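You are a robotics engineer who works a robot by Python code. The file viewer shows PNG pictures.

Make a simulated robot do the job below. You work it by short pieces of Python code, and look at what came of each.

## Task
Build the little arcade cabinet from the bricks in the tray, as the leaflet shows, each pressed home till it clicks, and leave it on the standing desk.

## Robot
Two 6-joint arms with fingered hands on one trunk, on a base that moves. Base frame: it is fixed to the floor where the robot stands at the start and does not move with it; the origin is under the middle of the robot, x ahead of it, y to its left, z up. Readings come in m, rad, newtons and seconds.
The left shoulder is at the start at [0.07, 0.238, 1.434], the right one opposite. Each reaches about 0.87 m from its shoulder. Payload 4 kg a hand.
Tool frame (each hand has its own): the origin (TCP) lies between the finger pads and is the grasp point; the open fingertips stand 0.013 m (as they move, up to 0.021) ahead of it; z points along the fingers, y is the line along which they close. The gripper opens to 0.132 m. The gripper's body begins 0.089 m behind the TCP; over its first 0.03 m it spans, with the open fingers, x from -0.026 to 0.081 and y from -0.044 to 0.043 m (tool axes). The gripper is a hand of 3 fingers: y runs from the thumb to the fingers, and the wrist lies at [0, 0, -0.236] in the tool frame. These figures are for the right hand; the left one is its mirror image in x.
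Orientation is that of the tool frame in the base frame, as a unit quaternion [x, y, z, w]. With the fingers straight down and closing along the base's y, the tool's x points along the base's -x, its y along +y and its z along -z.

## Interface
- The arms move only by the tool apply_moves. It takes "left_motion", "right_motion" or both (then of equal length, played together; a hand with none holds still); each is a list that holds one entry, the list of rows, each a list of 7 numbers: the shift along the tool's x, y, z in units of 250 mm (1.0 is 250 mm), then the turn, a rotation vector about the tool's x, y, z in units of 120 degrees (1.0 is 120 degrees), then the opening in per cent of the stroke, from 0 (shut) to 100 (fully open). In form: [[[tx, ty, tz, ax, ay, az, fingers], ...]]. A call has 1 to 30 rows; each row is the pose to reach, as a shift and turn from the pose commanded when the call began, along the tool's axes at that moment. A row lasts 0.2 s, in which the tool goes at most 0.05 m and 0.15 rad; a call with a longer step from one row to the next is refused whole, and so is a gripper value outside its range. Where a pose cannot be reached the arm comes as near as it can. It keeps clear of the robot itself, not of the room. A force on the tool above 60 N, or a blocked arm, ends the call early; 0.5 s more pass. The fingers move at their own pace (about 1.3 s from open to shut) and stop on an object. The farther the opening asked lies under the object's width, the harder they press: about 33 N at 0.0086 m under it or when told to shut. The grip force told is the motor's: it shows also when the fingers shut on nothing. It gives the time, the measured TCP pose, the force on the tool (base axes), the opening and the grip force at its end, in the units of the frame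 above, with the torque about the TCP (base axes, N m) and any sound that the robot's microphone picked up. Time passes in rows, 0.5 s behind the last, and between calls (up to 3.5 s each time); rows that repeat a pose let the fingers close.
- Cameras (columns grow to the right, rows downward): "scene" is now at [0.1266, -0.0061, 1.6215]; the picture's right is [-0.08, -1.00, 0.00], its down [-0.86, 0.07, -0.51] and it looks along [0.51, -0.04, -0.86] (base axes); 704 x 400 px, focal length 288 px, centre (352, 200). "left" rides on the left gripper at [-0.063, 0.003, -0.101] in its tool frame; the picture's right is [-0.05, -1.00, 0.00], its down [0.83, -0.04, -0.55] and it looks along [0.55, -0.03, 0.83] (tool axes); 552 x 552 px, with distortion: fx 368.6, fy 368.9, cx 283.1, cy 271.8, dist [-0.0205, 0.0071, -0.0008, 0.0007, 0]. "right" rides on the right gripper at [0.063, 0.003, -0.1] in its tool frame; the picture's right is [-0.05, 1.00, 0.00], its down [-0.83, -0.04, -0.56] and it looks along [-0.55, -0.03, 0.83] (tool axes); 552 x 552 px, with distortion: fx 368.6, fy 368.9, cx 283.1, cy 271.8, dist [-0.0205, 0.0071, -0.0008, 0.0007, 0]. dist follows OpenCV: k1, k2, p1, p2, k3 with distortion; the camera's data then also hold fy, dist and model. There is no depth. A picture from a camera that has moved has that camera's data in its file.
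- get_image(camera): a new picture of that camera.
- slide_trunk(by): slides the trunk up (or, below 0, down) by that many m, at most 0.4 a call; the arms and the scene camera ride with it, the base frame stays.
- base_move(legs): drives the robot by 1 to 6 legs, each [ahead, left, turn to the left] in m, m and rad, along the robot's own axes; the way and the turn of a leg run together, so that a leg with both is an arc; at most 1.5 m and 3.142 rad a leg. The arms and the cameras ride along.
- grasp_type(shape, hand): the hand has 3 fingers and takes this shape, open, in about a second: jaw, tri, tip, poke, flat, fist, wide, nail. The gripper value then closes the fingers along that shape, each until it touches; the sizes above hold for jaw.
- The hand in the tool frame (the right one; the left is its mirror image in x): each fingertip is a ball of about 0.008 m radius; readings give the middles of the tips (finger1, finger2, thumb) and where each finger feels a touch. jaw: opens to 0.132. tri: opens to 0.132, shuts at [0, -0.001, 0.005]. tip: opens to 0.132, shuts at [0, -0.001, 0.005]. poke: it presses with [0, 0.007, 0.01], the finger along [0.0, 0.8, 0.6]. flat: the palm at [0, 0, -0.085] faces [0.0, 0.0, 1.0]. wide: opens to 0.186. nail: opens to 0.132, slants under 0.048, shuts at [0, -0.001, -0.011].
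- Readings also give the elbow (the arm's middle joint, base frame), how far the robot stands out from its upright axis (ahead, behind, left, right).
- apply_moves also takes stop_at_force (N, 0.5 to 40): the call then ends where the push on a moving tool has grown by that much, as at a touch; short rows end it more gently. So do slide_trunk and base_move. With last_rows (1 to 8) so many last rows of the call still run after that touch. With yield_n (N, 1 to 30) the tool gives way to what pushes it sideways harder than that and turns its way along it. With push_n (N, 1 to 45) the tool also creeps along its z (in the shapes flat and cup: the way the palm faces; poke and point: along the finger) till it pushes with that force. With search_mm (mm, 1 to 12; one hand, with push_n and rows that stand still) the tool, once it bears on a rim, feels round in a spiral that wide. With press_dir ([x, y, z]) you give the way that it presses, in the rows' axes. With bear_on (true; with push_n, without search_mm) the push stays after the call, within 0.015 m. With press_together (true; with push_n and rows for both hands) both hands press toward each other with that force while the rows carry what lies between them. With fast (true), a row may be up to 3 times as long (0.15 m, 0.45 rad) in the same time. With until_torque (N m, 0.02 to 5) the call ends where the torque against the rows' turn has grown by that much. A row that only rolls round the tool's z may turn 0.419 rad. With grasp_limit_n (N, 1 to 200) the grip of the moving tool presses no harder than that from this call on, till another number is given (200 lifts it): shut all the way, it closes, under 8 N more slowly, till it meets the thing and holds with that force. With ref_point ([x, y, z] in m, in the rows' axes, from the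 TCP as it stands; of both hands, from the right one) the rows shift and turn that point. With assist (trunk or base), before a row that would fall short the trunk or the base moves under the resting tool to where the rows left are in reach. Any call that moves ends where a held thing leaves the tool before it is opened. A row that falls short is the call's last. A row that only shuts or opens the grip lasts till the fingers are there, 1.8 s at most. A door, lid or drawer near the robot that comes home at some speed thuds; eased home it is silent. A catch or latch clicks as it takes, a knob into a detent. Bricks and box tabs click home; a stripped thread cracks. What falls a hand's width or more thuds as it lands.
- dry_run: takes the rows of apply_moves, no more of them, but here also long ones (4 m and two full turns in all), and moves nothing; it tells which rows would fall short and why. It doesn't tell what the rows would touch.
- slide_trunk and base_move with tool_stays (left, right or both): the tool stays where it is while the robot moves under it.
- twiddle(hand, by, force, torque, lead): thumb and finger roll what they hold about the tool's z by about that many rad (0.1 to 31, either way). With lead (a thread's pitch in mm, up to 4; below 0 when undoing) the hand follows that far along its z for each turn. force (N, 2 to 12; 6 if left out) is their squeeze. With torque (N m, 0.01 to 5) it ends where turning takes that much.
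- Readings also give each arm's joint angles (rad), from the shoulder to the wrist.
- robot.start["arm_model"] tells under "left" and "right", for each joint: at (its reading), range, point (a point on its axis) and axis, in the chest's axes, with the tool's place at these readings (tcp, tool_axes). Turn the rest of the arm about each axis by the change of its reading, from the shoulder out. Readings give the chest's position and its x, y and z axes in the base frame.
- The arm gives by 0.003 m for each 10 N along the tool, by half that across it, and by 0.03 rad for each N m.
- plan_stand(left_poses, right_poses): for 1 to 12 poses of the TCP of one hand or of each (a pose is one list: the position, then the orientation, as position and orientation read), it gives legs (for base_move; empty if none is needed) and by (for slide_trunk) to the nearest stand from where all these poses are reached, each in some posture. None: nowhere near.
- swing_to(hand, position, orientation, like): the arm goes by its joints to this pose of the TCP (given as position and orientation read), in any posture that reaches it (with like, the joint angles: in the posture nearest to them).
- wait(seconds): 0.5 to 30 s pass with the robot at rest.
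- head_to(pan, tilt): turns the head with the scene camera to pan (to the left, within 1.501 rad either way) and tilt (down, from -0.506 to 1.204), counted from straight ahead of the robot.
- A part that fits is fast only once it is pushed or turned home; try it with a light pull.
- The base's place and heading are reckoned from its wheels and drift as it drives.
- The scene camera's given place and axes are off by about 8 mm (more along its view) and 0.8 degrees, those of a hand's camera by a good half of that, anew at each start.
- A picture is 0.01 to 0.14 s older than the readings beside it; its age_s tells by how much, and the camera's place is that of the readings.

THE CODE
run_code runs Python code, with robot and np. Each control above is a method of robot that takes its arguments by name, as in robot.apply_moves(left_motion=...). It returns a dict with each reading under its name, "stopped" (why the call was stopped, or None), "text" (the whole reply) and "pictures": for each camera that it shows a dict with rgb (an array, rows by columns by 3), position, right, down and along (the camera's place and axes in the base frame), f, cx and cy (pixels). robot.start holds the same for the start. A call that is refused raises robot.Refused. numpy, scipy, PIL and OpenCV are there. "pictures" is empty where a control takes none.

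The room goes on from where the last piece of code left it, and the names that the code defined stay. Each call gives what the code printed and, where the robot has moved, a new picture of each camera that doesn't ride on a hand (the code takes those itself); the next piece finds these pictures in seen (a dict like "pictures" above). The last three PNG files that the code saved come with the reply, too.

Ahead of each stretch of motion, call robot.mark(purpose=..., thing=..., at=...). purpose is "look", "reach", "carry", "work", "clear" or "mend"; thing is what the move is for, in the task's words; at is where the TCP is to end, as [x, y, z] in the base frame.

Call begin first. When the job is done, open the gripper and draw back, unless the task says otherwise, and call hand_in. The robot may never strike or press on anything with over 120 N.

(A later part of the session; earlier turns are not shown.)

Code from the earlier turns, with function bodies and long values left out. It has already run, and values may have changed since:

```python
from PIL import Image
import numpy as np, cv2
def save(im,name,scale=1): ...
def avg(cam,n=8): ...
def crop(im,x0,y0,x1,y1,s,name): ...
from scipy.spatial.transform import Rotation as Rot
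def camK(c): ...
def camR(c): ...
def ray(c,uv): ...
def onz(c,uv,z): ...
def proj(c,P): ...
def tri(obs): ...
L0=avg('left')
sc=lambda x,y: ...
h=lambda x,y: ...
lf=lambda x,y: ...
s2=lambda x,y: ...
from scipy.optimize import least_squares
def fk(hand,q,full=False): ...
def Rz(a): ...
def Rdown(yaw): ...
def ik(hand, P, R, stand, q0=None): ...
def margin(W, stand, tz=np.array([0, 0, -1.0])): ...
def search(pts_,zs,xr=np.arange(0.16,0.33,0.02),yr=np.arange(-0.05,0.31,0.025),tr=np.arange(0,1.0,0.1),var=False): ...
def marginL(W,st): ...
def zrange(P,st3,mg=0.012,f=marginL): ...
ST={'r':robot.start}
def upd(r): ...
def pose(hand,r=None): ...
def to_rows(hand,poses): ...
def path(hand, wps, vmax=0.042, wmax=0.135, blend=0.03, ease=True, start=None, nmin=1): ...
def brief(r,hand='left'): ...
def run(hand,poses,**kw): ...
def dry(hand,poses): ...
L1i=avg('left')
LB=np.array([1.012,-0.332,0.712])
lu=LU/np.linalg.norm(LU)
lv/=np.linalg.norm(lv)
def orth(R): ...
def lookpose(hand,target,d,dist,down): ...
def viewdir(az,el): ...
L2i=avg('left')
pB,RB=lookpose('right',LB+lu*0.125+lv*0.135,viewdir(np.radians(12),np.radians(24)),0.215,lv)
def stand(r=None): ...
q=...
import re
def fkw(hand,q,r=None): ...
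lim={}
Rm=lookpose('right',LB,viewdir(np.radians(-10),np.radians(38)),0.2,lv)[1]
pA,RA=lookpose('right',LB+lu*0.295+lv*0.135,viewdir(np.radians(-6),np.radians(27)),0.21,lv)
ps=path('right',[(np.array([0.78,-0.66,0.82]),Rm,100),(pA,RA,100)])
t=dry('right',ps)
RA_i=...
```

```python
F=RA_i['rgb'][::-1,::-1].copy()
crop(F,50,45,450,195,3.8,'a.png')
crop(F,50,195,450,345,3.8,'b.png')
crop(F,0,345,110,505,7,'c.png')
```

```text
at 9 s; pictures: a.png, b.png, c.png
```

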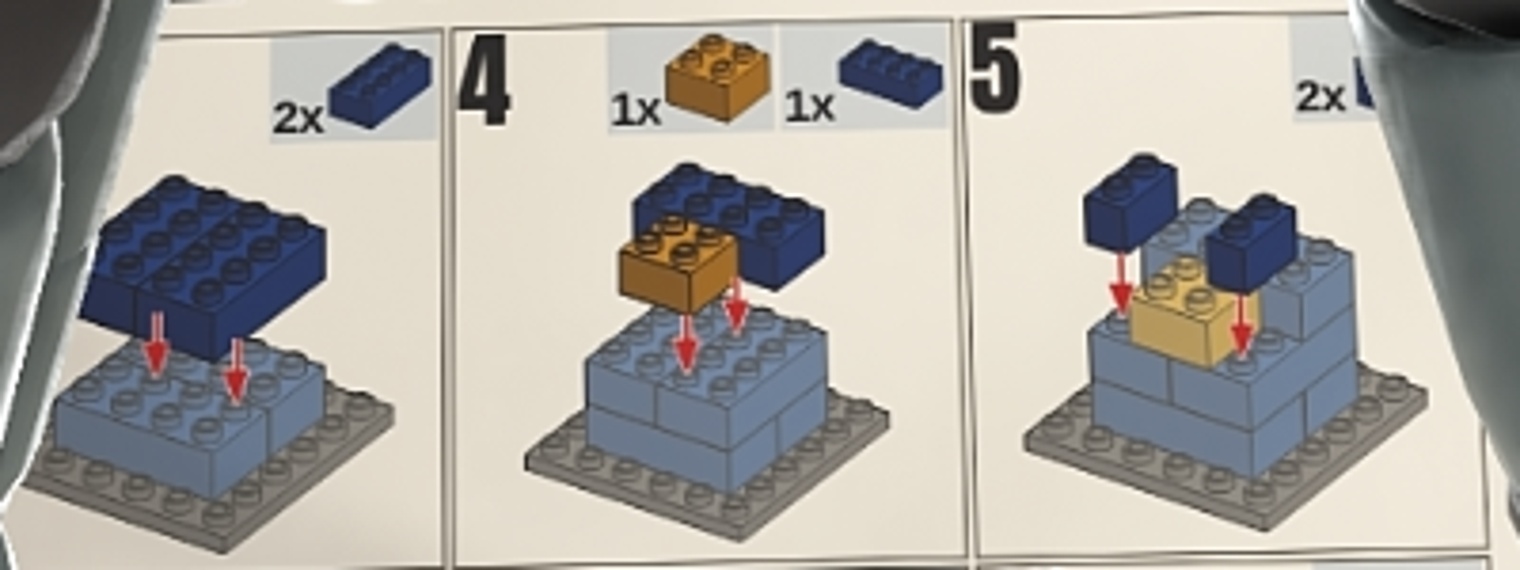

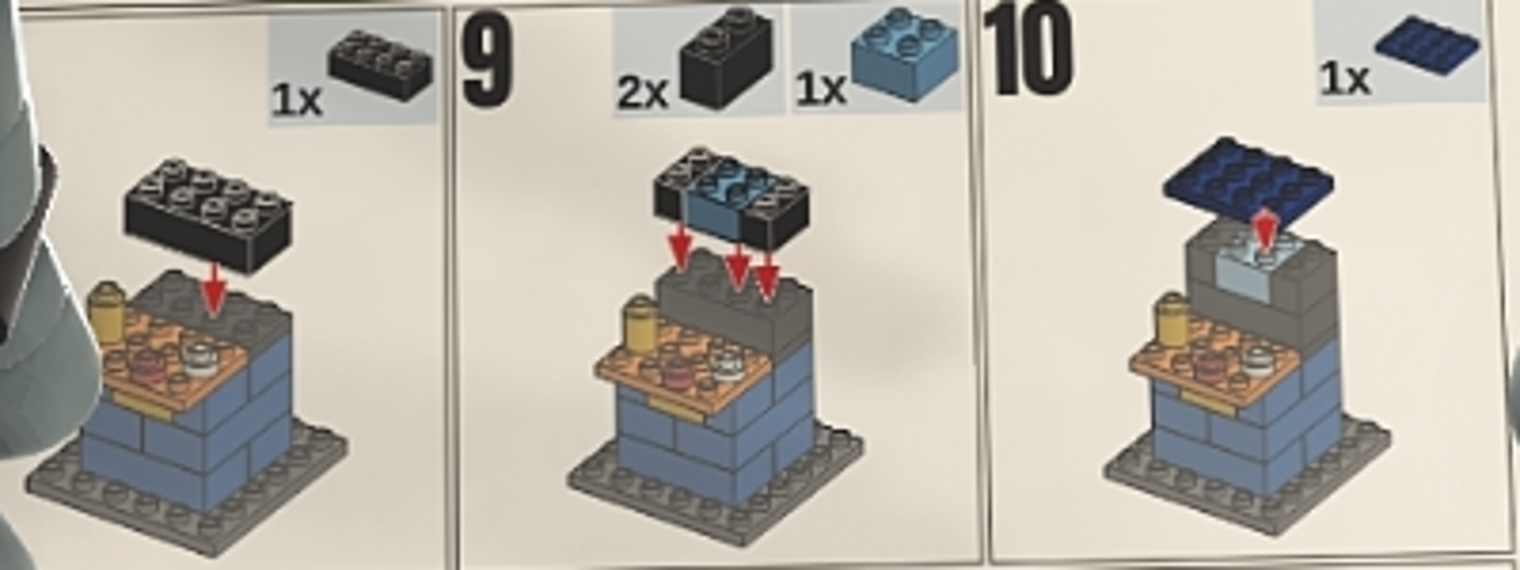

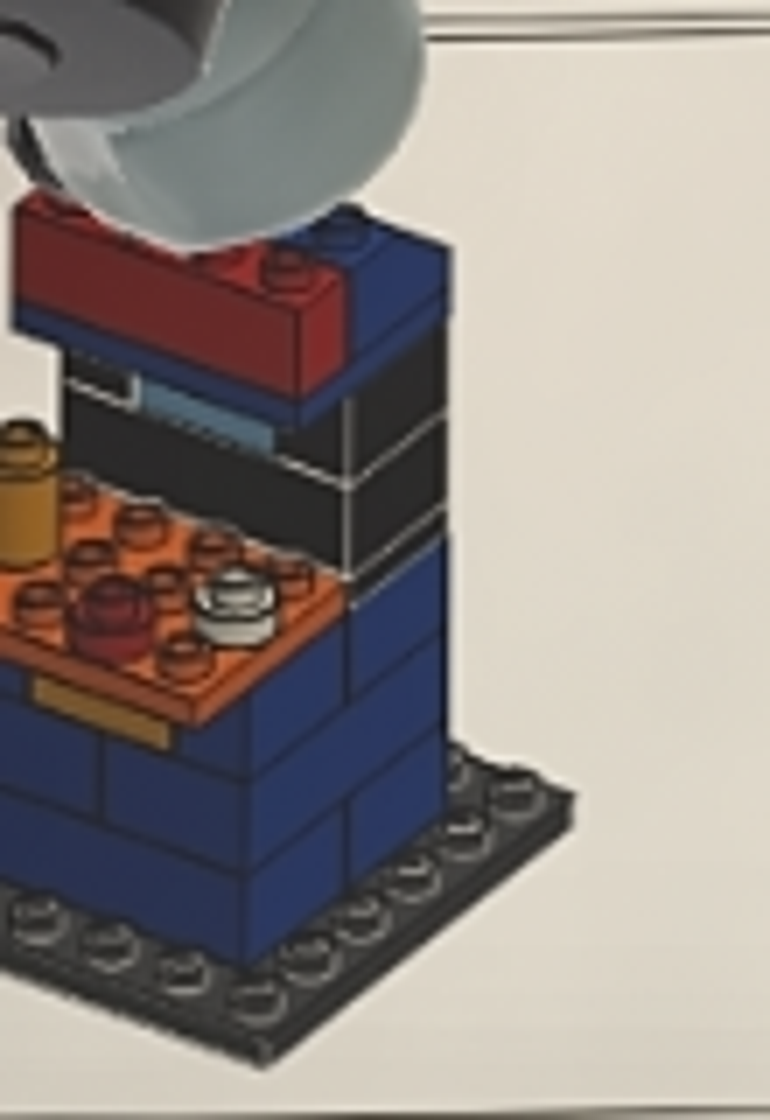

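```python
def gam(a,g=0.6): return (255*(a/255.)**g).astype(np.uint8)
crop(gam(L2i['rgb']),80,85,280,310,5.5,'a.png')
crop(gam(L1i['rgb']),90,60,280,270,6,'b.png')
crop(gam(L2i['rgb']),70,300,350,470,5,'c.png')
print({k:v for k,v in L1i.items() if k!='rgb'});print({k:v for k,v in L2i.items() if k!='rgb'})
a=robot.get_image(camera='left')['pictures']['left']['rgb'].astype(float);b=robot.get_image(camera='left')['pictures']['left']['rgb'].astype(float)
print((a-b).std())
```

```text
{'position': array([ 0.9507, -0.3191,  1.138 ]), 'right': array([-0.2163, -0.9763, -0.0003]), 'down': array([-0.8106,  0.1794,  0.5575]), 'along': array([-0.5442,  0.1208, -0.8302]), 'f': 368.6, 'cx': 283.1, 'cy': 271.8, 'fy': 368.9, 'dist': array([-0.0205,  0.0071, -0.0008,  0.0007,  0.    ]), 'model': 'radial', 'age_s': 0.04}
{'position': array([ 0.9492, -0.3194,  0.9788]), 'right': array([-0.2175, -0.9761,  0.0002]), 'down': array([-0.8104,  0.1807,  0.5575]), 'along': array([-0.5442,  0.121 , -0.8302]), 'f': 368.6, 'cx': 283.1, 'cy': 271.8, 'fy': 368.9, 'dist': array([-0.0205,  0.0071, -0.0008,  0.0007,  0.    ]), 'model': 'radial', 'age_s': 0.031}
2.137046849520322
at 9 s; pictures: a.png, b.png, c.png
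```

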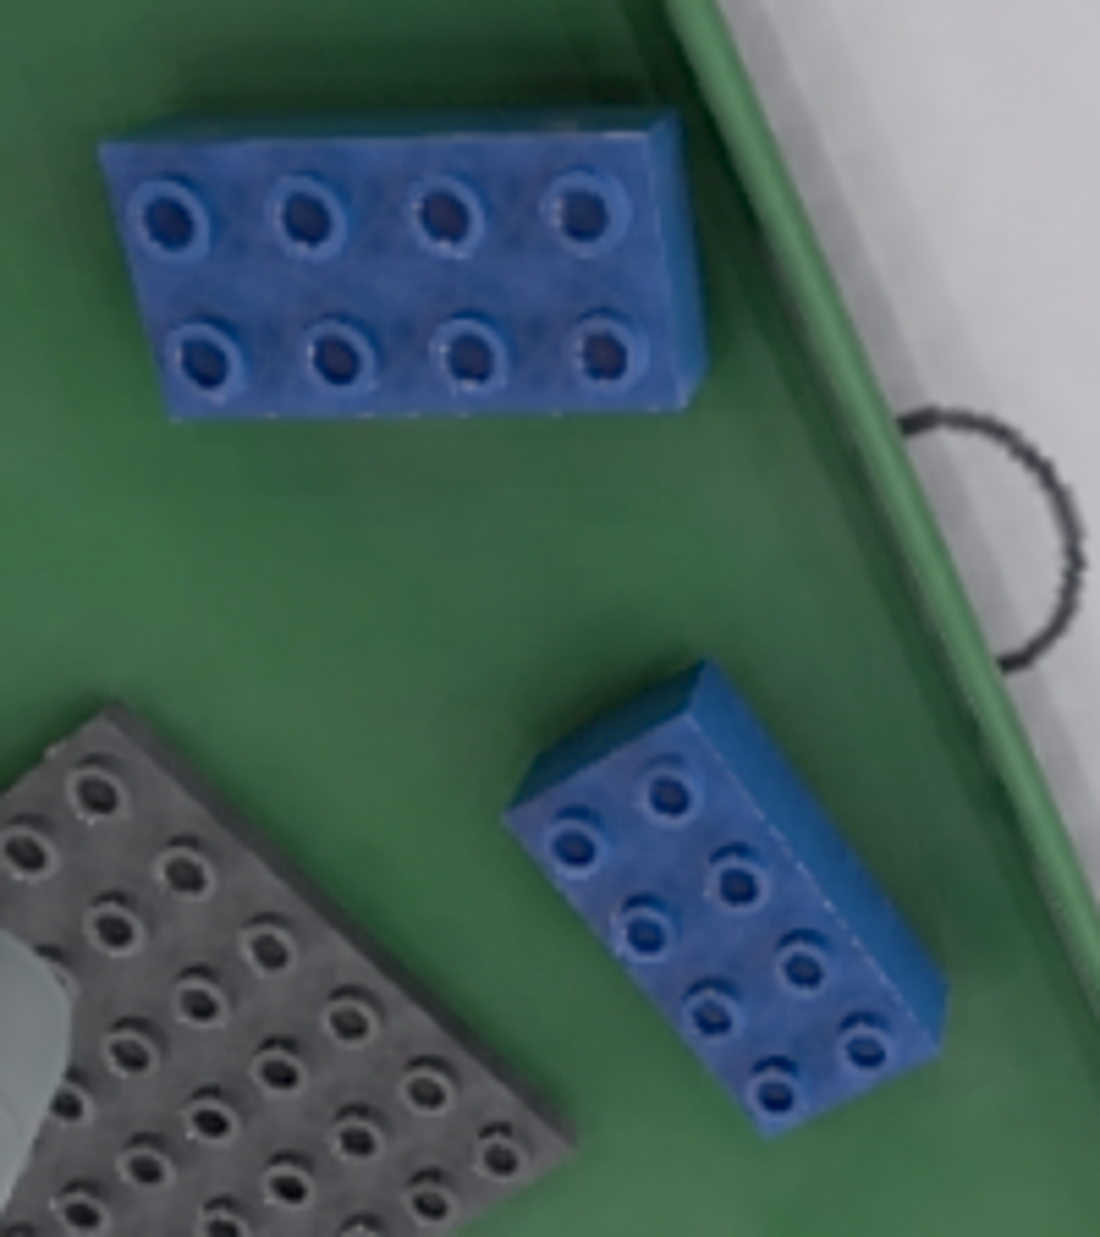

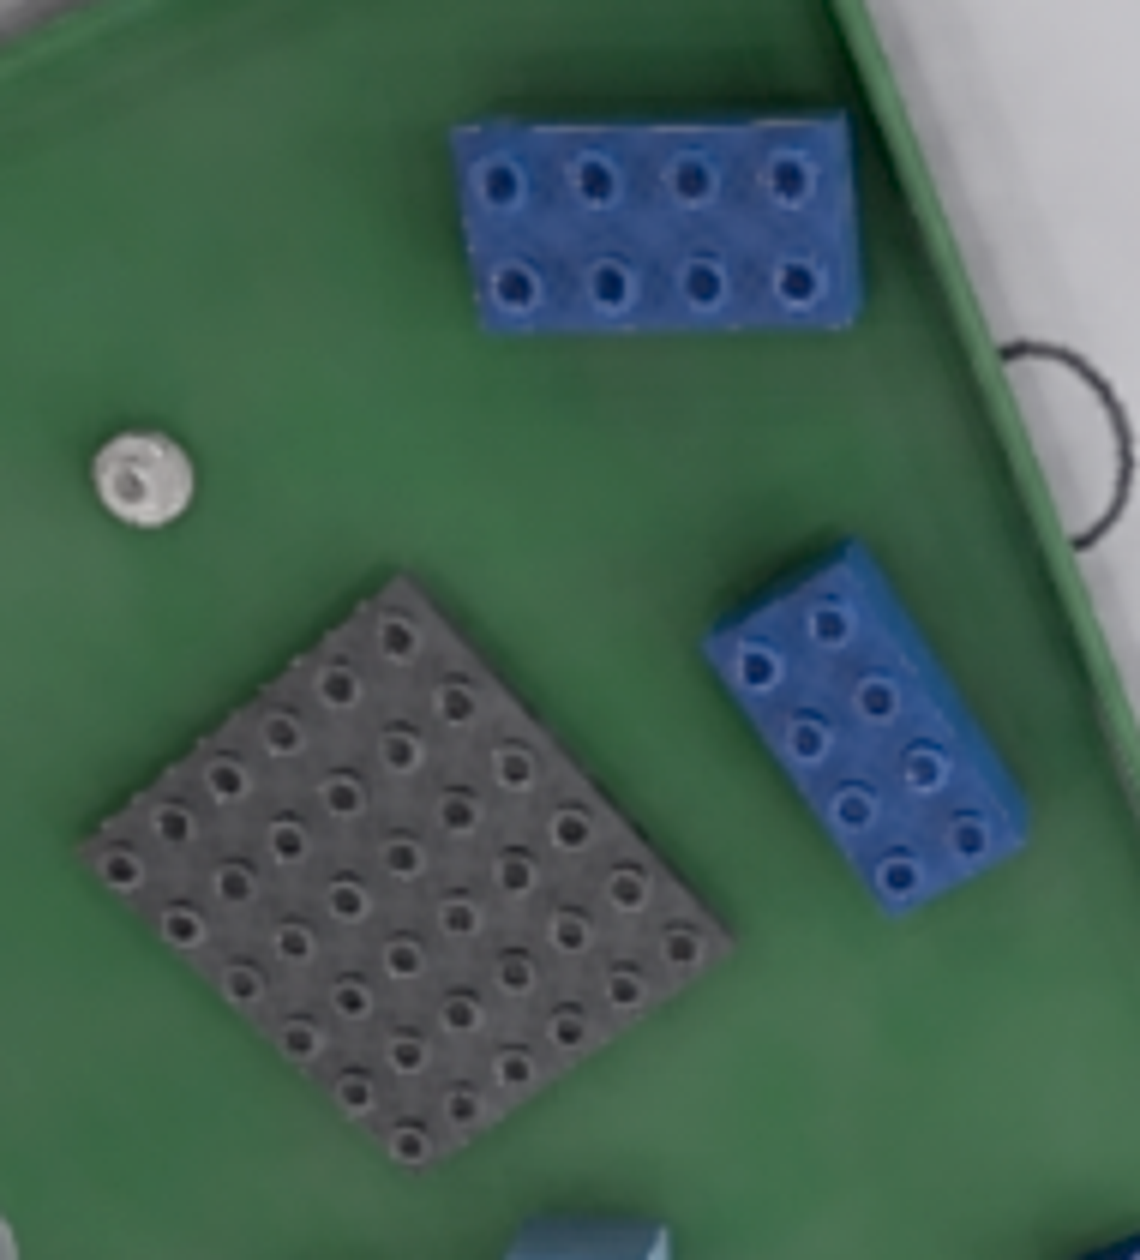

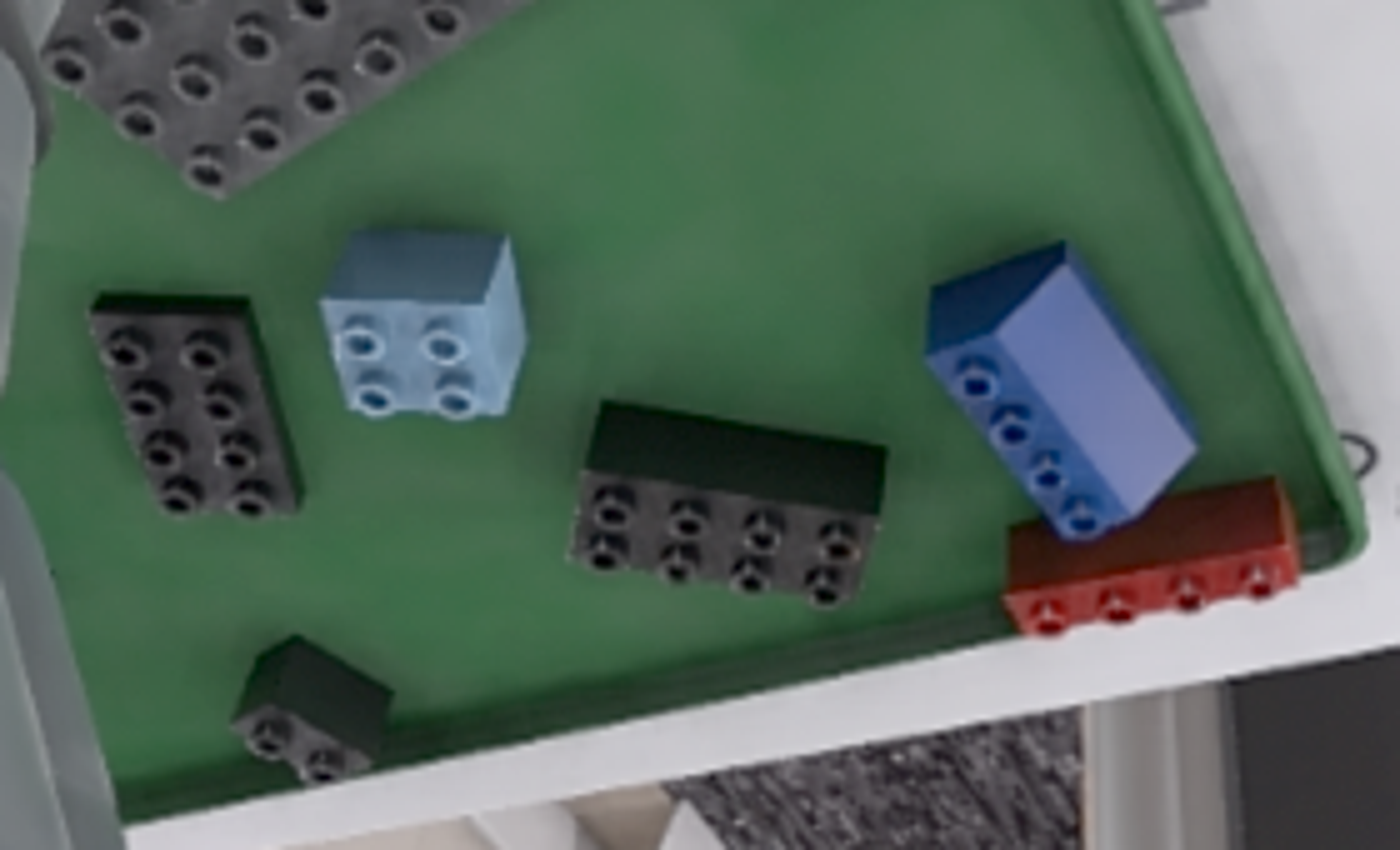

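```python
A2=lambda x,y:(80+x/5.5-.5,85+y/5.5-.5)
A1=lambda x,y:(90+x/6-.5,60+y/6-.5)
s2a=[(170,222),(308,218),(446,215),(582,212),(205,363),(338,360),(471,357),(604,354)]
s1a=[(500,185),(596,182),(692,180),(789,178),(515,288),(609,286),(704,284),(797,282)]
s2b=[(669,795),(737,885),(803,968),(865,1048),(575,847),(646,933),(712,1016),(776,1094)]
s1b=[(829,624),(877,698),(925,768),(969,837),(757,667),(806,739),(853,809),(899,877)]
s2p=[(96,795),(186,875),(269,950),(351,1020),(427,1090),(501,1155)]
s1p=[(397,637),(456,704),(515,768),(571,830),(628,889),(681,948)]
for nm,a,b in (('a',s2a,s1a),('b',s2b,s1b),('p',s2p,s1p)):
    T=[tri([(L2i,A2(*u)),(L1i,A1(*v))]) for u,v in zip(a,b)]
    P=np.array([t[0] for t in T]);print(nm,P.mean(0),np.linalg.norm(np.diff(P[:,:2],axis=0),axis=1),P[:,2],T[0][1])
# with pitch 16 mm: fit x,y,z,yaw per image
def fitpts(c,uv,loc,x0):
    f=lambda x:(proj(c,np.array(loc)@Rz(x[3]).T+x[:3])-np.array(uv)).ravel()
    s=least_squares(f,x0);return s.x,np.sqrt(np.mean(s.fun**2))
loc=[((i-1.5)*.016,(0.5-j)*.016,0) for j in range(2) for i in range(4)]
for c,A,a in ((L2i,A2,s2a),(L1i,A1,s1a)): print(fitpts(c,[A(*u) for u in a],loc,[0.92,-0.23,0.73,-1.8]))
loc=[((i-1.5)*.016,(0.5-j)*.016,0) for j in range(2) for i in range(4)]
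for c,A,a in ((L2i,A2,s2b),(L1i,A1,s1b)): print(fitpts(c,[A(*u) for u in a],loc,[0.82,-0.24,0.73,-2.8]))
pl=[(397,637),(681,948),(409,1145),(121,870),(402,858),(404,960)]
loc=[(x*.016,y*.016,0) for x,y in [(2.5,2.5),(2.5,-2.5),(-2.5,-2.5),(-2.5,2.5),(.5,.5),(-.5,-.5)]]
print(fitpts(L1i,[A1(*u) for u in pl],loc,[0.8,-0.13,0.72,-1.0]))
```

```text
a [ 0.9087 -0.2206  0.7282] [0.0161 0.0161 0.0167 0.0516 0.0162 0.0165 0.016 ] [0.7284 0.7276 0.7268 0.7286 0.7289 0.7284 0.7289 0.7281] [array([-0.1, -0.2]), array([0.1, 0.1])]
b [ 0.8135 -0.231   0.7324] [0.0159 0.0159 0.0163 0.0506 0.0161 0.0159 0.0164] [0.7325 0.7331 0.7332 0.7326 0.7318 0.7317 0.7323 0.732 ] [array([-0.6, -0.2]), array([0.4, 0.2])]
p [ 0.814  -0.1625  0.719 ] [0.0163 0.016  0.0164 0.0157 0.0165] [0.7204 0.719  0.7193 0.7174 0.7197 0.7185] [array([-0.3, -0.2]), array([0.2, 0.1])]
(array([ 0.9094, -0.223 ,  0.7341, -1.7732]), np.float64(0.13034908919016916))
(array([ 0.9096, -0.2221,  0.7351, -1.7741]), np.float64(0.0994019144351225))
(array([ 0.8136, -0.2316,  0.733 , -2.8416]), np.float64(0.10387215763222342))
(array([ 0.8151, -0.2315,  0.7364, -2.8422]), np.float64(0.10644790800675324))
(array([ 0.7995, -0.1269,  0.7229, -1.1647]), np.float64(0.17749620207644645))
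at 9 s; pictures: none, as the robot has not moved
```

```python
import os,time,copy
print(os.cpu_count())
DIM=dict(P=0.016,gap=0.0002,H=0.0192,h=0.0064,sh=0.0038,ro=0.0047,ri=0.0031,depth=0.0038,lip=0.0034,sig=0.85)
TYPES=dict(b24=(4,2,'H'),b22=(2,2,'H'),b12=(2,1,'H'),b14=(4,1,'H'),p24=(4,2,'h'),p34=(4,3,'h'),p66=(6,6,'h'),slope=(4,2,'H'),rb=(1,1,'H'),rp=(1,1,'h'))
KIND=dict(base='p66',b24a='b24',b24b='b24',b24c='b24',b24d='b24',b24e='b24',k24='b24',y22='b22',lb22='b22',b12a='b12',b12b='b12',k12a='b12',k12b='b12',kp24='p24',op34='p34',bp34='p34',r14='b14',b14='slope',yel='rb',red='rp',white='rp')
def T4(p,R): 
    T=np.eye(4);T[:3,:3]=R;T[:3,3]=p;return T
def Txy(x,y,z,a): return T4([x,y,z],Rz(a))
def ap(T,P): return np.asarray(P)@T[:3,:3].T+T[:3,3]
ANG=np.linspace(0,2*np.pi,24,endpoint=False);CIR=np.c_[np.cos(ANG),np.sin(ANG),0*ANG]
def geom(kind):
    nx,ny,hk=TYPES[kind];H=DIM[hk];P=DIM['P'];a=nx*P/2-DIM['gap'];b=ny*P/2-DIM['gap']
    st=[((i-(nx-1)/2)*P,(j-(ny-1)/2)*P,H) for i in range(nx) for j in range(ny)]
    if kind=='slope':
        st=[s for s in st if s[1]<0];l=DIM['lip']
        pr=[(-b,0),(b,0),(b,l),(0,H),(-b,H)]
        faces=[([(a,y,z) for y,z in pr],(1,0,0)),([(-a,y,z) for y,z in pr],(-1,0,0)),
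               ([(-a,b,0),(a,b,0),(a,b,l),(-a,b,l)],(0,1,0)),([(-a,-b,0),(a,-b,0),(a,-b,H),(-a,-b,H)],(0,-1,0)),
               ([(-a,-b,H),(a,-b,H),(a,0,H),(-a,0,H)],(0,0,1)),([(-a,0,H),(a,0,H),(a,b,l),(-a,b,l)],(0,.7,.7))]
    elif kind in('rb','rp'):
        faces=None
    else:
        faces=[([(a,-b,0),(a,b,0),(a,b,H),(a,-b,H)],(1,0,0)),([(-a,-b,0),(-a,b,0),(-a,b,H),(-a,-b,H)],(-1,0,0)),
               ([(-a,b,0),(a,b,0),(a,b,H),(-a,b,H)],(0,1,0)),([(-a,-b,0),(a,-b,0),(a,-b,H),(-a,-b,H)],(0,-1,0)),
               ([(-a,-b,H),(a,-b,H),(a,b,H),(-a,b,H)],(0,0,1))]
    return faces,np.array(st),a,b,H
class Cam:
    def __init__(s,c,T=None):
        s.K,s.d=camK(c);s.T=T if T is not None else T4(c['position'],camR(c));s.rgb=c['rgb']
    def proj(s,P):
        q=(np.asarray(P).reshape(-1,3)-s.T[:3,3])@s.T[:3,:3];z=np.maximum(q[:,2],1e-3)
        x=q[:,0]/z;y=q[:,1]/z;r2=np.minimum(x*x+y*y,3);k1,k2,p1,p2,k3=s.d;rad=1+k1*r2+k2*r2*r2
        return np.c_[s.K[0,0]*(x*rad+2*p1*x*y+p2*(r2+2*x*x))+s.K[0,2],s.K[1,1]*(y*rad+p1*(r2+2*y*y)+2*p2*x*y)+s.K[1,2]]
    def onz(s,uv,z):
        n=cv2.undistortPoints(np.array(uv,float).reshape(-1,1,2),s.K,s.d).reshape(-1,2)
        v=np.c_[n,np.ones(len(n))]@s.T[:3,:3].T;o=s.T[:3,3]+v*((z-s.T[2,3])/v[:,2])[:,None]
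        return o[0] if np.ndim(uv)==1 else o
NL=12
def render(cam,pcs,roi,ss=4):
    # pcs: list of (kind,T); label = 1+NL*index+face
    x0,y0,x1,y1=roi;lab=np.zeros(((y1-y0)*ss,(x1-x0)*ss),np.uint8);C=cam.T[:3,3]
    def px(P): return np.clip(np.round(((cam.proj(P)-[x0,y0]+.5)*ss-.5)*16),-2e6,2e6).astype(np.int32)
    def key(i):
        k,T=pcs[i];nx,ny,hk=TYPES[k];l=np.abs(T[:3,:3].T@(C-T[:3,3]))[:2]-np.array([nx,ny])*0.008
        return (round(T[2,3]/0.0032-z0/0.0032),-np.linalg.norm(np.maximum(l,0)))
    z0=min(T[2,3] for k,T in pcs)
    for i in sorted(range(len(pcs)),key=key):
        k,T=pcs[i];faces,st,a,b,H=geom(k);L=1+NL*i;Cl=T[:3,:3].T@(C-T[:3,3])
        if faces is None:
            lo=px(ap(T,CIR*a));hi=px(ap(T,CIR*a+[0,0,H]))
            cv2.fillConvexPoly(lab,cv2.convexHull(np.r_[lo,hi]),L,8,4);cv2.fillConvexPoly(lab,hi,L+4,8,4)
        else:
            for j,(f,n) in enumerate(faces):
                f=np.array(f)
                if (Cl-f[0])@np.array(n)>0: cv2.fillConvexPoly(lab,px(ap(T,f)),L+j,8,4)
        sh=np.array([0,0,DIM['sh']]);n=len(st)
        rings=np.stack([CIR*DIM['ro'],CIR*DIM['ro']+sh,CIR*DIM['ri']+sh,CIR*DIM['ri']+sh-[0,0,DIM['depth']]])
        Q=px(ap(T,(st[:,None,None,:]+rings[None]).reshape(-1,3))).reshape(n,4,24,2)
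        for q in Q:
            cv2.fillConvexPoly(lab,cv2.convexHull(np.r_[q[0],q[1]]),L+6,8,4)
            cv2.fillConvexPoly(lab,q[1],L+7,8,4);cv2.fillConvexPoly(lab,q[2],L+8,8,4)
            ar,I=cv2.intersectConvexConvex(q[2].astype(np.float32),q[3].astype(np.float32))
            if ar>0 and I is not None and len(I)>2: cv2.fillConvexPoly(lab,np.round(I).astype(np.int32).reshape(-1,2),L+9,8,4)
    return lab
def vec2T(v,c): # small motion about point c, world axes
    R=Rot.from_rotvec(v[3:]).as_matrix();return T4(c-R@c+v[:3],R)
def roi_of(cam,pcs,m=14):
    U=[]
    for k,T in pcs:
        f,st,a,b,H=geom(k);U.append(cam.proj(ap(T,[(x,y,z) for x in(-a,a) for y in(-b,b) for z in(0,H+.004)])))
    U=np.concatenate(U);Hh,Ww=cam.rgb.shape[:2]
    return (int(np.clip(U[:,0].min()-m,0,Ww-8)),int(np.clip(U[:,1].min()-m,0,Hh-8)),int(np.clip(U[:,0].max()+m,8,Ww)),int(np.clip(U[:,1].max()+m,8,Hh)))
def gb(a,s): return cv2.GaussianBlur(a,(0,0),s)
def fit(cam,pcs,dof=(0,1,2,5),mask=None,levels=(3,1.5,0,0),its=3,prior=None,ss=3,ret=False):
    # moves all pcs as one rigid body; mask: True where the picture is usable
    pcs=[(k,T.copy()) for k,T in pcs];D=np.eye(4);tot=np.zeros(6)
    for lv in levels:
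        roi=roi_of(cam,pcs);x0,y0,x1,y1=roi;sz=(x1-x0,y1-y0)
        I=np.sqrt(cam.rgb[y0:y1,x0:x1].astype(np.float32)/255)
        ok=np.ones(sz[::-1],bool) if mask is None else mask[y0:y1,x0:x1]
        for it in range(its):
            c=np.mean([ap(T,[0,0,DIM[TYPES[k][2]]]) for k,T in pcs],0)
            lab=render(cam,pcs,roi,ss);fg=cv2.resize((lab>0).astype(np.float32),sz,interpolation=cv2.INTER_AREA)>0
            rr=int(4+2*lv);V=(cv2.dilate(fg.astype(np.uint8),np.ones((2*rr+1,2*rr+1),np.uint8))>0)&ok;Vf=V.astype(np.float32)
            if V.sum()<50: return None
            ids=np.flatnonzero(np.bincount(lab.ravel(),minlength=256))
            B=np.stack([gb(cv2.resize((lab==i).astype(np.float32),sz,interpolation=cv2.INTER_AREA),DIM['sig'])[V] for i in ids],1).astype(np.float64)
            y=I[V].astype(np.float64);mu=y.mean(0)
            col=np.linalg.solve(B.T@B+0.3*np.eye(len(ids)),B.T@(y-mu))+mu
            lut=np.zeros((256,1,3),np.float32)+mu.astype(np.float32);lut[ids,0]=col
            def img(l): return gb(cv2.resize(cv2.LUT(cv2.merge([l,l,l]),lut),sz,interpolation=cv2.INTER_AREA),DIM['sig'])
            hp=4+2*lv;n1=np.maximum(gb(Vf,hp),1e-3)[...,None];n2=np.maximum(gb(Vf,lv),1e-3)[...,None] if lv else None
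            def flt(a):
                a=a*Vf[...,None];return ((gb(a,lv)/n2 if lv else a)-gb(a,hp)/n1)[V]
            M=img(lab);res=flt(I-M);dist=np.linalg.norm(c-cam.T[:3,3]);J=[]
            ext=max(0.012,max(np.linalg.norm(T[:2,3]-c[:2])+TYPES[k][0]*0.008 for k,T in pcs))
            for d in dof:
                e=np.zeros(6);e[d]=dist/370*(0.5+0.3*lv)*(1 if d<3 else 1.3/ext)*(1.5 if d in(2,3,4) else 1)
                J.append(flt(img(render(cam,[(k,vec2T(e,c)@T) for k,T in pcs],roi,ss))-img(render(cam,[(k,vec2T(-e,c)@T) for k,T in pcs],roi,ss)))/(2*e[d]))
            J=np.stack(J,-1).astype(np.float64);rn=np.linalg.norm(res,axis=1);sc_=max(np.percentile(rn,80)*1.5,0.02)
            w=1/(1+(rn/sc_)**2);Jw=(J*w[:,None,None]).reshape(-1,len(dof));Jf=J.reshape(-1,len(dof))
            s2_=np.mean(w*rn**2)/3*30*(1+lv*lv);A=Jw.T@Jf/s2_;g=Jw.T@res.ravel()/s2_
            if prior is not None:
                pw=1/np.array(prior)[list(dof)]**2;A=A+np.diag(pw);g=g-pw*tot[list(dof)]
            st=np.linalg.solve(A+1e-3*np.eye(len(dof)),g)*(1.3 if lv else 1.1);v=np.zeros(6);v[list(dof)]=st;tot+=v
            dT=vec2T(v,c);D=dT@D;pcs=[(k,dT@T) for k,T in pcs]
            if np.abs(v[:3]).max()<2e-5*(1+3*lv) and np.abs(v[3:]).max()<4e-4*(1+3*lv): break
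    sig=np.sqrt(np.diag(np.linalg.inv(A)));q=1-np.sum(res**2)/np.sum(flt(I)**2)
    out=dict(D=D,T=pcs[0][1],sig=sig,q=q,tot=tot,cost=float(np.mean(np.log1p((rn/0.04)**2))),A=A,c=c)
    if ret: out.update(M=M,I=I,V=V)
    return out
def overlay(cam,pcs,name,roi=None,s=4,mask=None):
    roi=roi or roi_of(cam,pcs,25);x0,y0,x1,y1=roi
    lab=render(cam,pcs,roi,s);a=cv2.resize(gam(cam.rgb[y0:y1,x0:x1]),None,fx=s,fy=s,interpolation=cv2.INTER_CUBIC)
    lab[(lab>0)&((lab-1)%NL==9)]-=1
    e=np.zeros(lab.shape,bool);e[1:]|=lab[1:]!=lab[:-1];e[:,1:]|=lab[:,1:]!=lab[:,:-1]
    if mask is not None:
        m=cv2.resize(mask[y0:y1,x0:x1].astype(np.uint8),None,fx=s,fy=s,interpolation=cv2.INTER_NEAREST)>0;e&=m;a[~m,0]=np.minimum(a[~m,0].astype(int)+35,255)
    a[e]=(a[e]*0.3+np.array([255,255,0])*0.7).astype(np.uint8)
    if name: Image.fromarray(a).save(name)
    return a
def xyza(T): return np.array([*T[:3,3],np.arctan2(T[1,0],T[0,0])])
c2=Cam(L2i);t0=time.time()
f=fit(c2,[('b24',Txy(0.8136,-0.2316,0.710,-2.8416))],ret=True);print(time.time()-t0,xyza(f['T']),f['sig'],f['q'])
save((np.clip(np.concatenate([f['I'],f['M']],1),0,1)*255).astype(np.uint8),'a.png',6)
overlay(c2,[('b24',f['T'])],'b.png',s=8);
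```

```text
2
1.3289167881011963 [ 0.8141 -0.2321  0.7119 -2.8438] [0.0001 0.0001 0.0002 0.0016] 0.71937984
at 9 s; pictures: a.png, b.png
```

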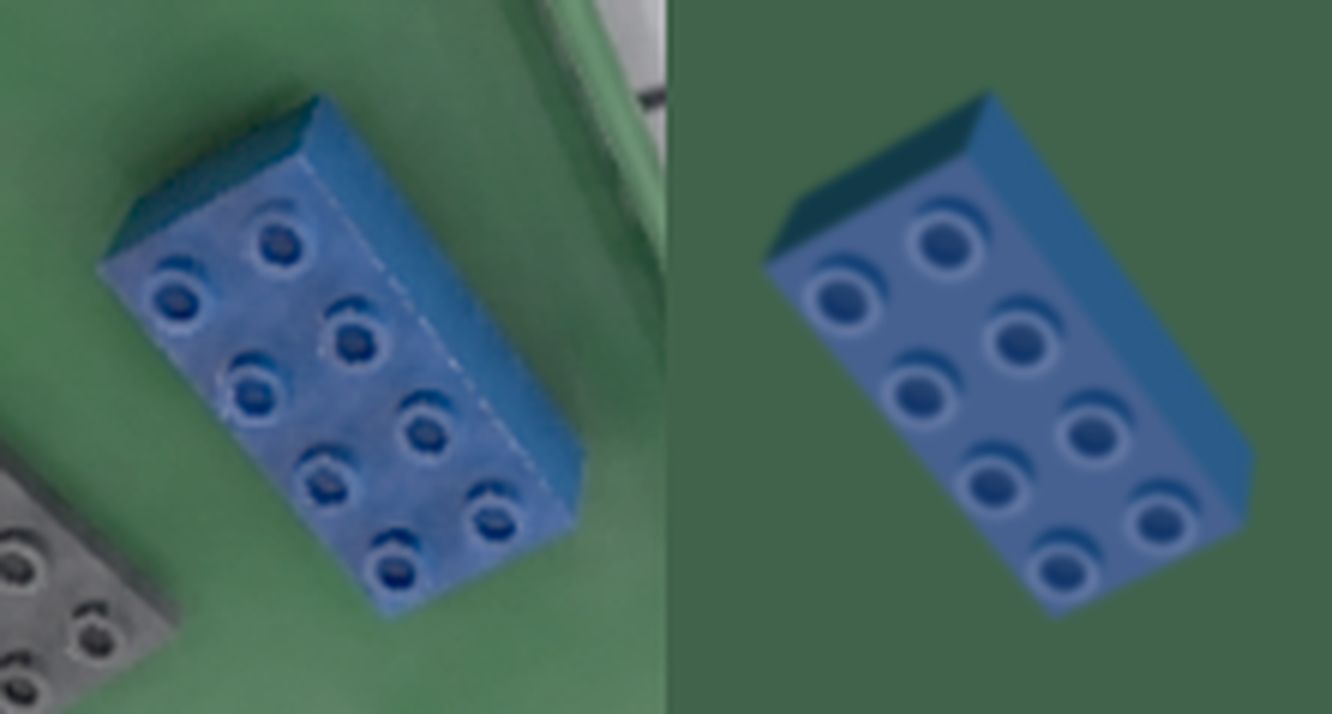

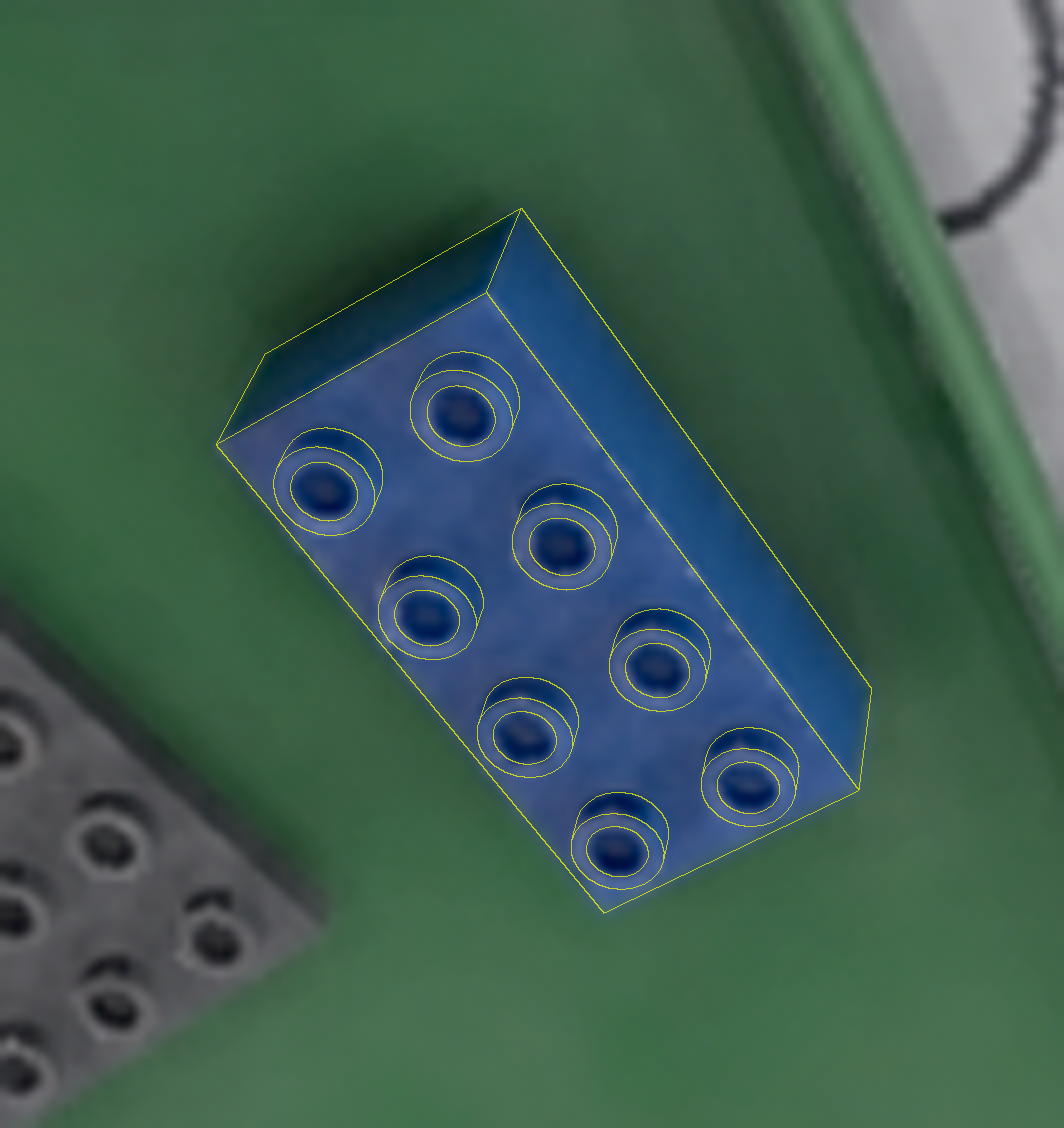

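```python
def polymask(polys,sc=2):
    m=np.ones((552,552),np.uint8)
    for p in polys: cv2.fillPoly(m,[np.round(np.array(p)/sc).astype(np.int32)],0)
    return m>0
MOPEN=polymask([[(0,405),(40,390),(70,370),(120,372),(160,405),(165,450),(140,495),(180,505),(196,540),(185,590),(165,650),(148,770),(175,830),(215,1000),(242,1104),(0,1104)],
                [(1104,550),(1040,515),(1020,485),(970,474),(925,490),(905,530),(915,600),(915,715),(900,780),(845,900),(805,1060),(800,1104),(1104,1104)]])
c1=Cam(L1i)
tests=[[c2,'b24',f['T']],[c2,'b24',Txy(0.9094,-0.223,0.711,-1.7732)],[c2,'p66',Txy(0.7992,-0.1275,0.711,-1.1647)],[c2,'b22',None],[c2,'p24',None]]
C5=lambda x,y:(70+x/5-.5,300+y/5-.5)
def init2(cam,u1,u2,ztop,kind):
    a,b=cam.onz([u1,u2],ztop);m=(a+b)/2;d=b-a;return Txy(m[0],m[1],ztop-DIM[TYPES[kind][2]]-DIM['sh'],np.arctan2(d[1],d[0]))
tests[3][2]=init2(c2,C5(368,370),C5(449,372),0.734,'b22');tests[4][2]=init2(c2,C5(165,349),C5(214,498),0.7215,'p24')
for t in tests:
    f=fit(t[0],[(t[1],t[2])],mask=MOPEN);t[2]=f['T'];print(t[1],xyza(f['T']),f['sig'],f['q'])
def total(ts=tests):
    return sum(fit(t[0],[(t[1],t[2])],mask=MOPEN,levels=(0,),its=3)['cost'] for t in ts)
for k,vals in dict(sig=(0.5,0.65,0.85,1.0),sh=(0.003,0.0034,0.0038,0.0043),ri=(0.0026,0.0029,0.0032),ro=(0.0042,0.0045,0.0048)).items():
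    cs=[]
    for v in vals: DIM[k]=v;cs.append(total(tests[:4]))
    DIM[k]=vals[int(np.argmin(cs))];print(k,np.array(cs))
```

```text
b24 [ 0.814  -0.2321  0.7118 -2.844 ] [0.0001 0.0001 0.0002 0.0016] 0.7197144
b24 [ 0.9107 -0.2276  0.7199 -1.7685] [0.0001 0.0001 0.0003 0.0019] 0.3340993
p66 [ 0.7993 -0.1279  0.7122 -1.1697] [0.0001 0.0001 0.0001 0.0008] 0.6604159
b22 [ 0.6974 -0.1293  0.7104 -1.8351] [0.0002 0.0002 0.0002 0.0044] 0.8178189
p24 [ 0.6753 -0.0639  0.7092  2.8715] [0.0002 0.0002 0.0002 0.0031] 0.7893891
sig [2.9229 2.848  2.8558 2.9027]
sh [2.9901 2.9062 2.848  2.8361]
ri [2.6782 2.7349 2.8969]
ro [2.6996 2.6529 2.7018]
at 9 s; pictures: none, as the robot has not moved
```

```python
f=fit(c2,[('b24',Txy(0.9094,-0.223,0.711,-1.7732))],mask=MOPEN,levels=(1,0,0),ret=True);print(xyza(f['T']),f['q']);tests[1][2]=f['T']
save((np.clip(np.concatenate([f['I'],f['M']],1),0,1)*255).astype(np.uint8),'a.png',5)
def settle():
    for t in tests: t[2]=fit(t[0],[(t[1],t[2])],mask=MOPEN,levels=(0,0))['T']
for k,vals in dict(ri=(0.0022,0.0024,0.0026,0.0028),ro=(0.0042,0.0044,0.0046),sh=(0.0034,0.0038,0.0042,0.0046),depth=(0.001,0.002,0.003,0.0045),sig=(0.55,0.7,0.85),H=(0.0186,0.0192,0.0198),h=(0.0058,0.0064,0.007),gap=(0,0.0002,0.0004)).items():
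    cs=[]
    for v in vals: DIM[k]=v;cs.append(total(tests))
    DIM[k]=vals[int(np.argmin(cs))];print(k,np.array(cs));settle()
print(DIM)
for t in tests: print(t[1],xyza(t[2]))
```

```text
[ 0.9097 -0.224   0.7132 -1.7758] 0.6965135
ri [3.3281 3.214  3.138  3.1457]
ro [3.2315 3.1602 3.1579]
sh [3.2849 3.1638 3.1308 3.211 ]
depth [3.1287 3.1126 3.1046 3.1349]
sig [3.1205 3.1231 3.2035]
H [3.1376 3.1175 3.1495]
h [3.1264 3.1212 3.1763]
gap [3.1528 3.1257 3.1836]
{'P': 0.016, 'gap': 0.0002, 'H': 0.0192, 'h': 0.0064, 'sh': 0.0042, 'ro': 0.0046, 'ri': 0.0026, 'depth': 0.003, 'lip': 0.0034, 'sig': 0.55}
b24 [ 0.8145 -0.2324  0.7124 -2.8448]
b24 [ 0.9096 -0.2238  0.7128 -1.7764]
p66 [ 0.7996 -0.1281  0.7125 -1.1678]
b22 [ 0.6977 -0.1295  0.7105 -1.8341]
p24 [ 0.6757 -0.0644  0.7094  2.8707]
at 9 s; pictures: a.png
```

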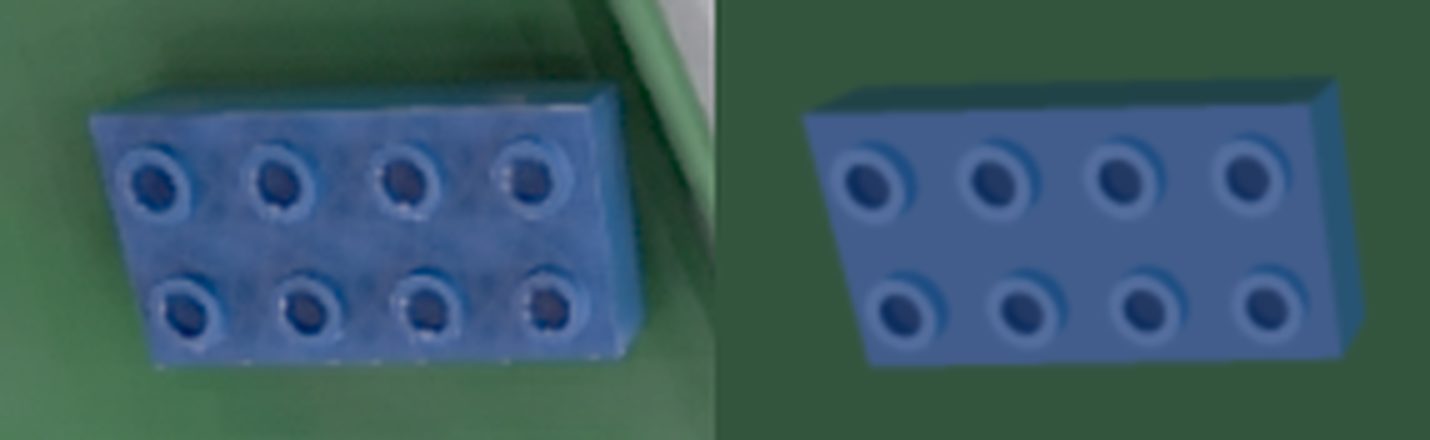

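```python
DIM.update(sh=0.0040,sig=0.62,ro=0.0045,ri=0.0027)
def toolT(r,hand='left'): 
    p,R=pose(hand,r);return T4(p,R)
# nominal mount from many readings
Ts=[]
for im,(p,q) in ((L0,([0.5686,0.1563,1.038],[0.001,1,0,-0.001])),(L1i,([0.8878,-0.3068,1.037],[0.135,0.991,0,0])),(L2i,([0.8866,-0.3074,0.8776],[0.135,0.991,0,0]))):
    M=np.linalg.inv(T4(p,Rot.from_quat(q).as_matrix()))@T4(im['position'],camR(im));Ts.append(M);print(M[:3,3],Rot.from_matrix(M[:3,:3]).as_rotvec())
g=robot.get_image(camera='left');print(g.keys(),ST['r']['left_position'],ST['r']['left_orientation'],g['pictures']['left']['position'])
MN=T4(np.mean([M[:3,3] for M in Ts],0),orth(np.mean([M[:3,:3] for M in Ts],0)))
ct=Cam(L1i,MN)
a=cv2.resize(gam(L1i['rgb']),None,fx=4,fy=4,interpolation=cv2.INTER_CUBIC)
def ballpts(c,r,o):
    d=c-o;d/=np.linalg.norm(d);u=np.cross(d,[0,1,0.1]);u/=np.linalg.norm(u);v=np.cross(d,u)
    t=np.linspace(0,2*np.pi,60);return c+r*(np.outer(np.cos(t),u)+np.outer(np.sin(t),v))
for tpt in ST['r']['left_fingertips']:
    U=(ct.proj(ballpts(np.array(tpt),0.008,MN[:3,3]))+.5)*4-.5;cv2.polylines(a,[np.round(U).astype(np.int32)],True,(255,255,0),1)
Image.fromarray(np.concatenate([a[680:1400,0:500],a[680:1400,1708:]],1)).save('a.png')
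for c in (c1,c2):
    f=fit(c,[('p66',tests[2][2])],dof=range(6),mask=MOPEN,levels=(1,0,0));print(xyza(f['T']),f['T'][:3,2],f['sig'],f['q'])
```

```text
[-0.063   0.0046 -0.1   ] [-0.4527  0.476  -1.5743]
[-0.0639  0.005  -0.101 ] [-0.4543  0.4785 -1.5716]
[-0.0635  0.0052 -0.1012] [-0.4541  0.4785 -1.5703]
dict_keys(['stopped', 'text', 'taken', 'pictures']) [0.8888, -0.3068, 0.8763] [0.135, 0.991, 0.0, 0.0] [ 0.9503 -0.3196  0.9793]
[ 0.7994 -0.127   0.7126 -1.1668] [-0.0001 -0.0059  1.    ] [0.0001 0.0001 0.0002 0.0022 0.0022 0.0012] 0.6715014
[ 0.7992 -0.1277  0.7121 -1.1674] [ 0.0027 -0.0037  1.    ] [0.0001 0.0001 0.0001 0.0012 0.001  0.0007] 0.79316884
at 9 s; pictures: a.png
```

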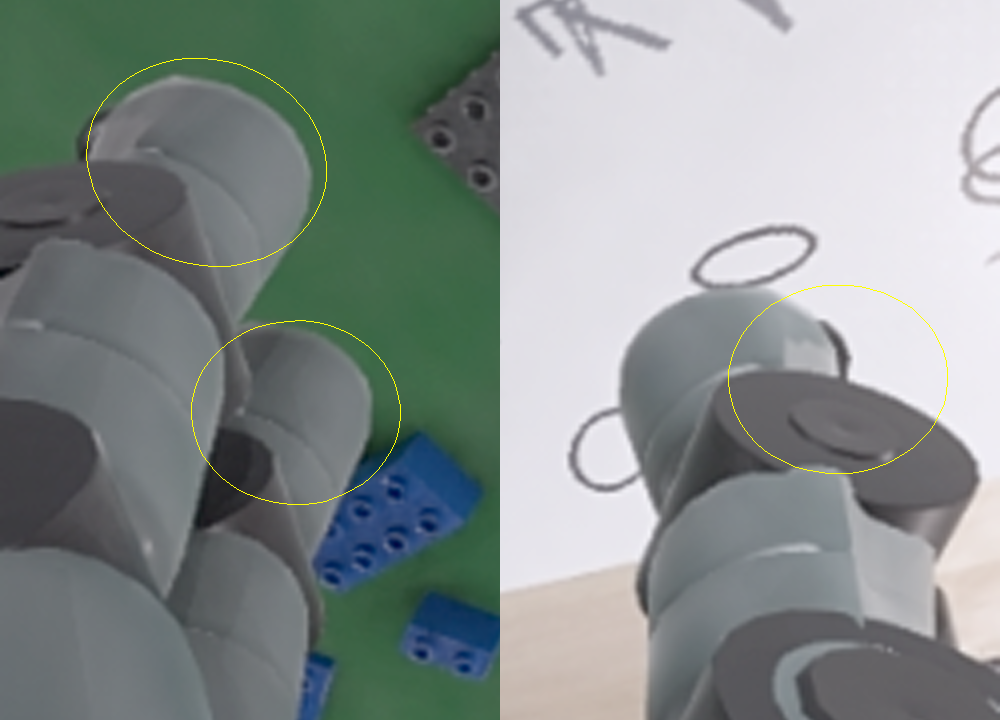

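```python
ZF=0.7122
W={}
W['b24b']=tests[0][2];W['b24a']=tests[1][2];W['base']=tests[2][2];W['lb22']=tests[3][2];W['kp24']=tests[4][2]
def onfloor(T): 
    a=xyza(T);return Txy(a[0],a[1],ZF,a[3])
def tryfit(cam,name,u1,u2,mask=MOPEN,levels=(1.5,0.8,0),dof=(0,1,5),zf=ZF):
    k=KIND[name];zt=zf+DIM[TYPES[k][2]]+DIM['sh'];T=init2(cam,u1,u2,zt,k)
    if k=='slope': T=T@T4([0,0.008,0],np.eye(3))
    if k in('rb','rp'): dof=tuple(d for d in dof if d<3)
    f=fit(cam,[(k,T)],dof=dof,mask=mask,levels=levels);W[name]=f['T'];print(name,xyza(f['T']),round(float(f['q']),2))
for n in list(W): W[n]=fit(c2,[(KIND[n],onfloor(W[n]))],dof=(0,1,5),mask=MOPEN,levels=(1.5,0,0))['T']
tryfit(c2,'k24',C5(609,527),C5(830,564));tryfit(c2,'r14',C5(1047,618),C5(1259,581));tryfit(c2,'b14',C5(975,382),C5(1082,519));tryfit(c2,'k12a',C5(270,737),C5(320,768))
tryfit(c1,'white',A1(130,484),A1(130.1,484));tryfit(c1,'b12b',h(214,662),h(236,669))
# pieces seen before the drive: tie that picture to the present frame through pieces seen in both
c0=Cam(L0);Wn=dict(W)
tryfit(c0,'k12a',h(983,202),h(985,232));tryfit(c0,'b12b',h(886,68),h(905,96))
off=np.mean([Wn[n][:3,3]-W[n][:3,3] for n in('k12a','b12b')],0);print('offset',off,[Wn[n][:3,3]-W[n][:3,3] for n in('k12a','b12b')])
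c0.T[:3,3]+=off
tryfit(c0,'k12a',h(983,202),h(985,232));tryfit(c0,'b12b',h(886,68),h(905,96))
tryfit(c0,'k12b',h(520,175),h(534,205));tryfit(c0,'yel',h(497,281),h(497.1,281));tryfit(c0,'bp34',h(647,40),h(713,121))
S2=avg('scene');cs=Cam(S2)
crop(S2,60,220,220,350,8,'a.png')
overlay(c2,[(KIND[n],W[n]) for n in('k24','r14','b14','k12a','lb22','kp24')],'b.png',s=4)
overlay(c0,[(KIND[n],W[n]) for n in('k12a','k12b','b12b','yel','bp34')],'c.png',s=4);
```

```text
k24 [ 0.6311 -0.1723  0.7122 -2.0406] 0.77
r14 [ 0.5922 -0.259   0.7122 -1.4955] 0.14
b14 [ 0.6501 -0.2525  0.7122 -2.908 ] 0.66
k12a [ 0.5762 -0.0466  0.7122 -2.7218] 0.27
white [ 0.8888 -0.1112  0.7122 -1.7936] 0.91
b12b [ 0.6322  0.0167  0.7122 -2.2878] 0.78
k12a [ 0.5734 -0.0546  0.7122 -2.7061] 0.63
b12b [ 0.6285  0.0077  0.7122 -2.2779] 0.78
offset [0.0033 0.0085 0.    ] [array([0.0029, 0.008 , 0.    ]), array([0.0037, 0.0091, 0.    ])]
k12a [ 0.5766 -0.0461  0.7122 -2.7061] 0.63
b12b [ 0.6318  0.0162  0.7122 -2.2779] 0.78
k12b [ 0.5769  0.1868  0.7122 -2.7293] 0.39
yel [ 0.5313  0.2012  0.7122 -1.5193] 0.6
bp34 [ 0.6261  0.1149  0.7122 -2.2818] 0.75
at 9 s; pictures: a.png, b.png, c.png
```

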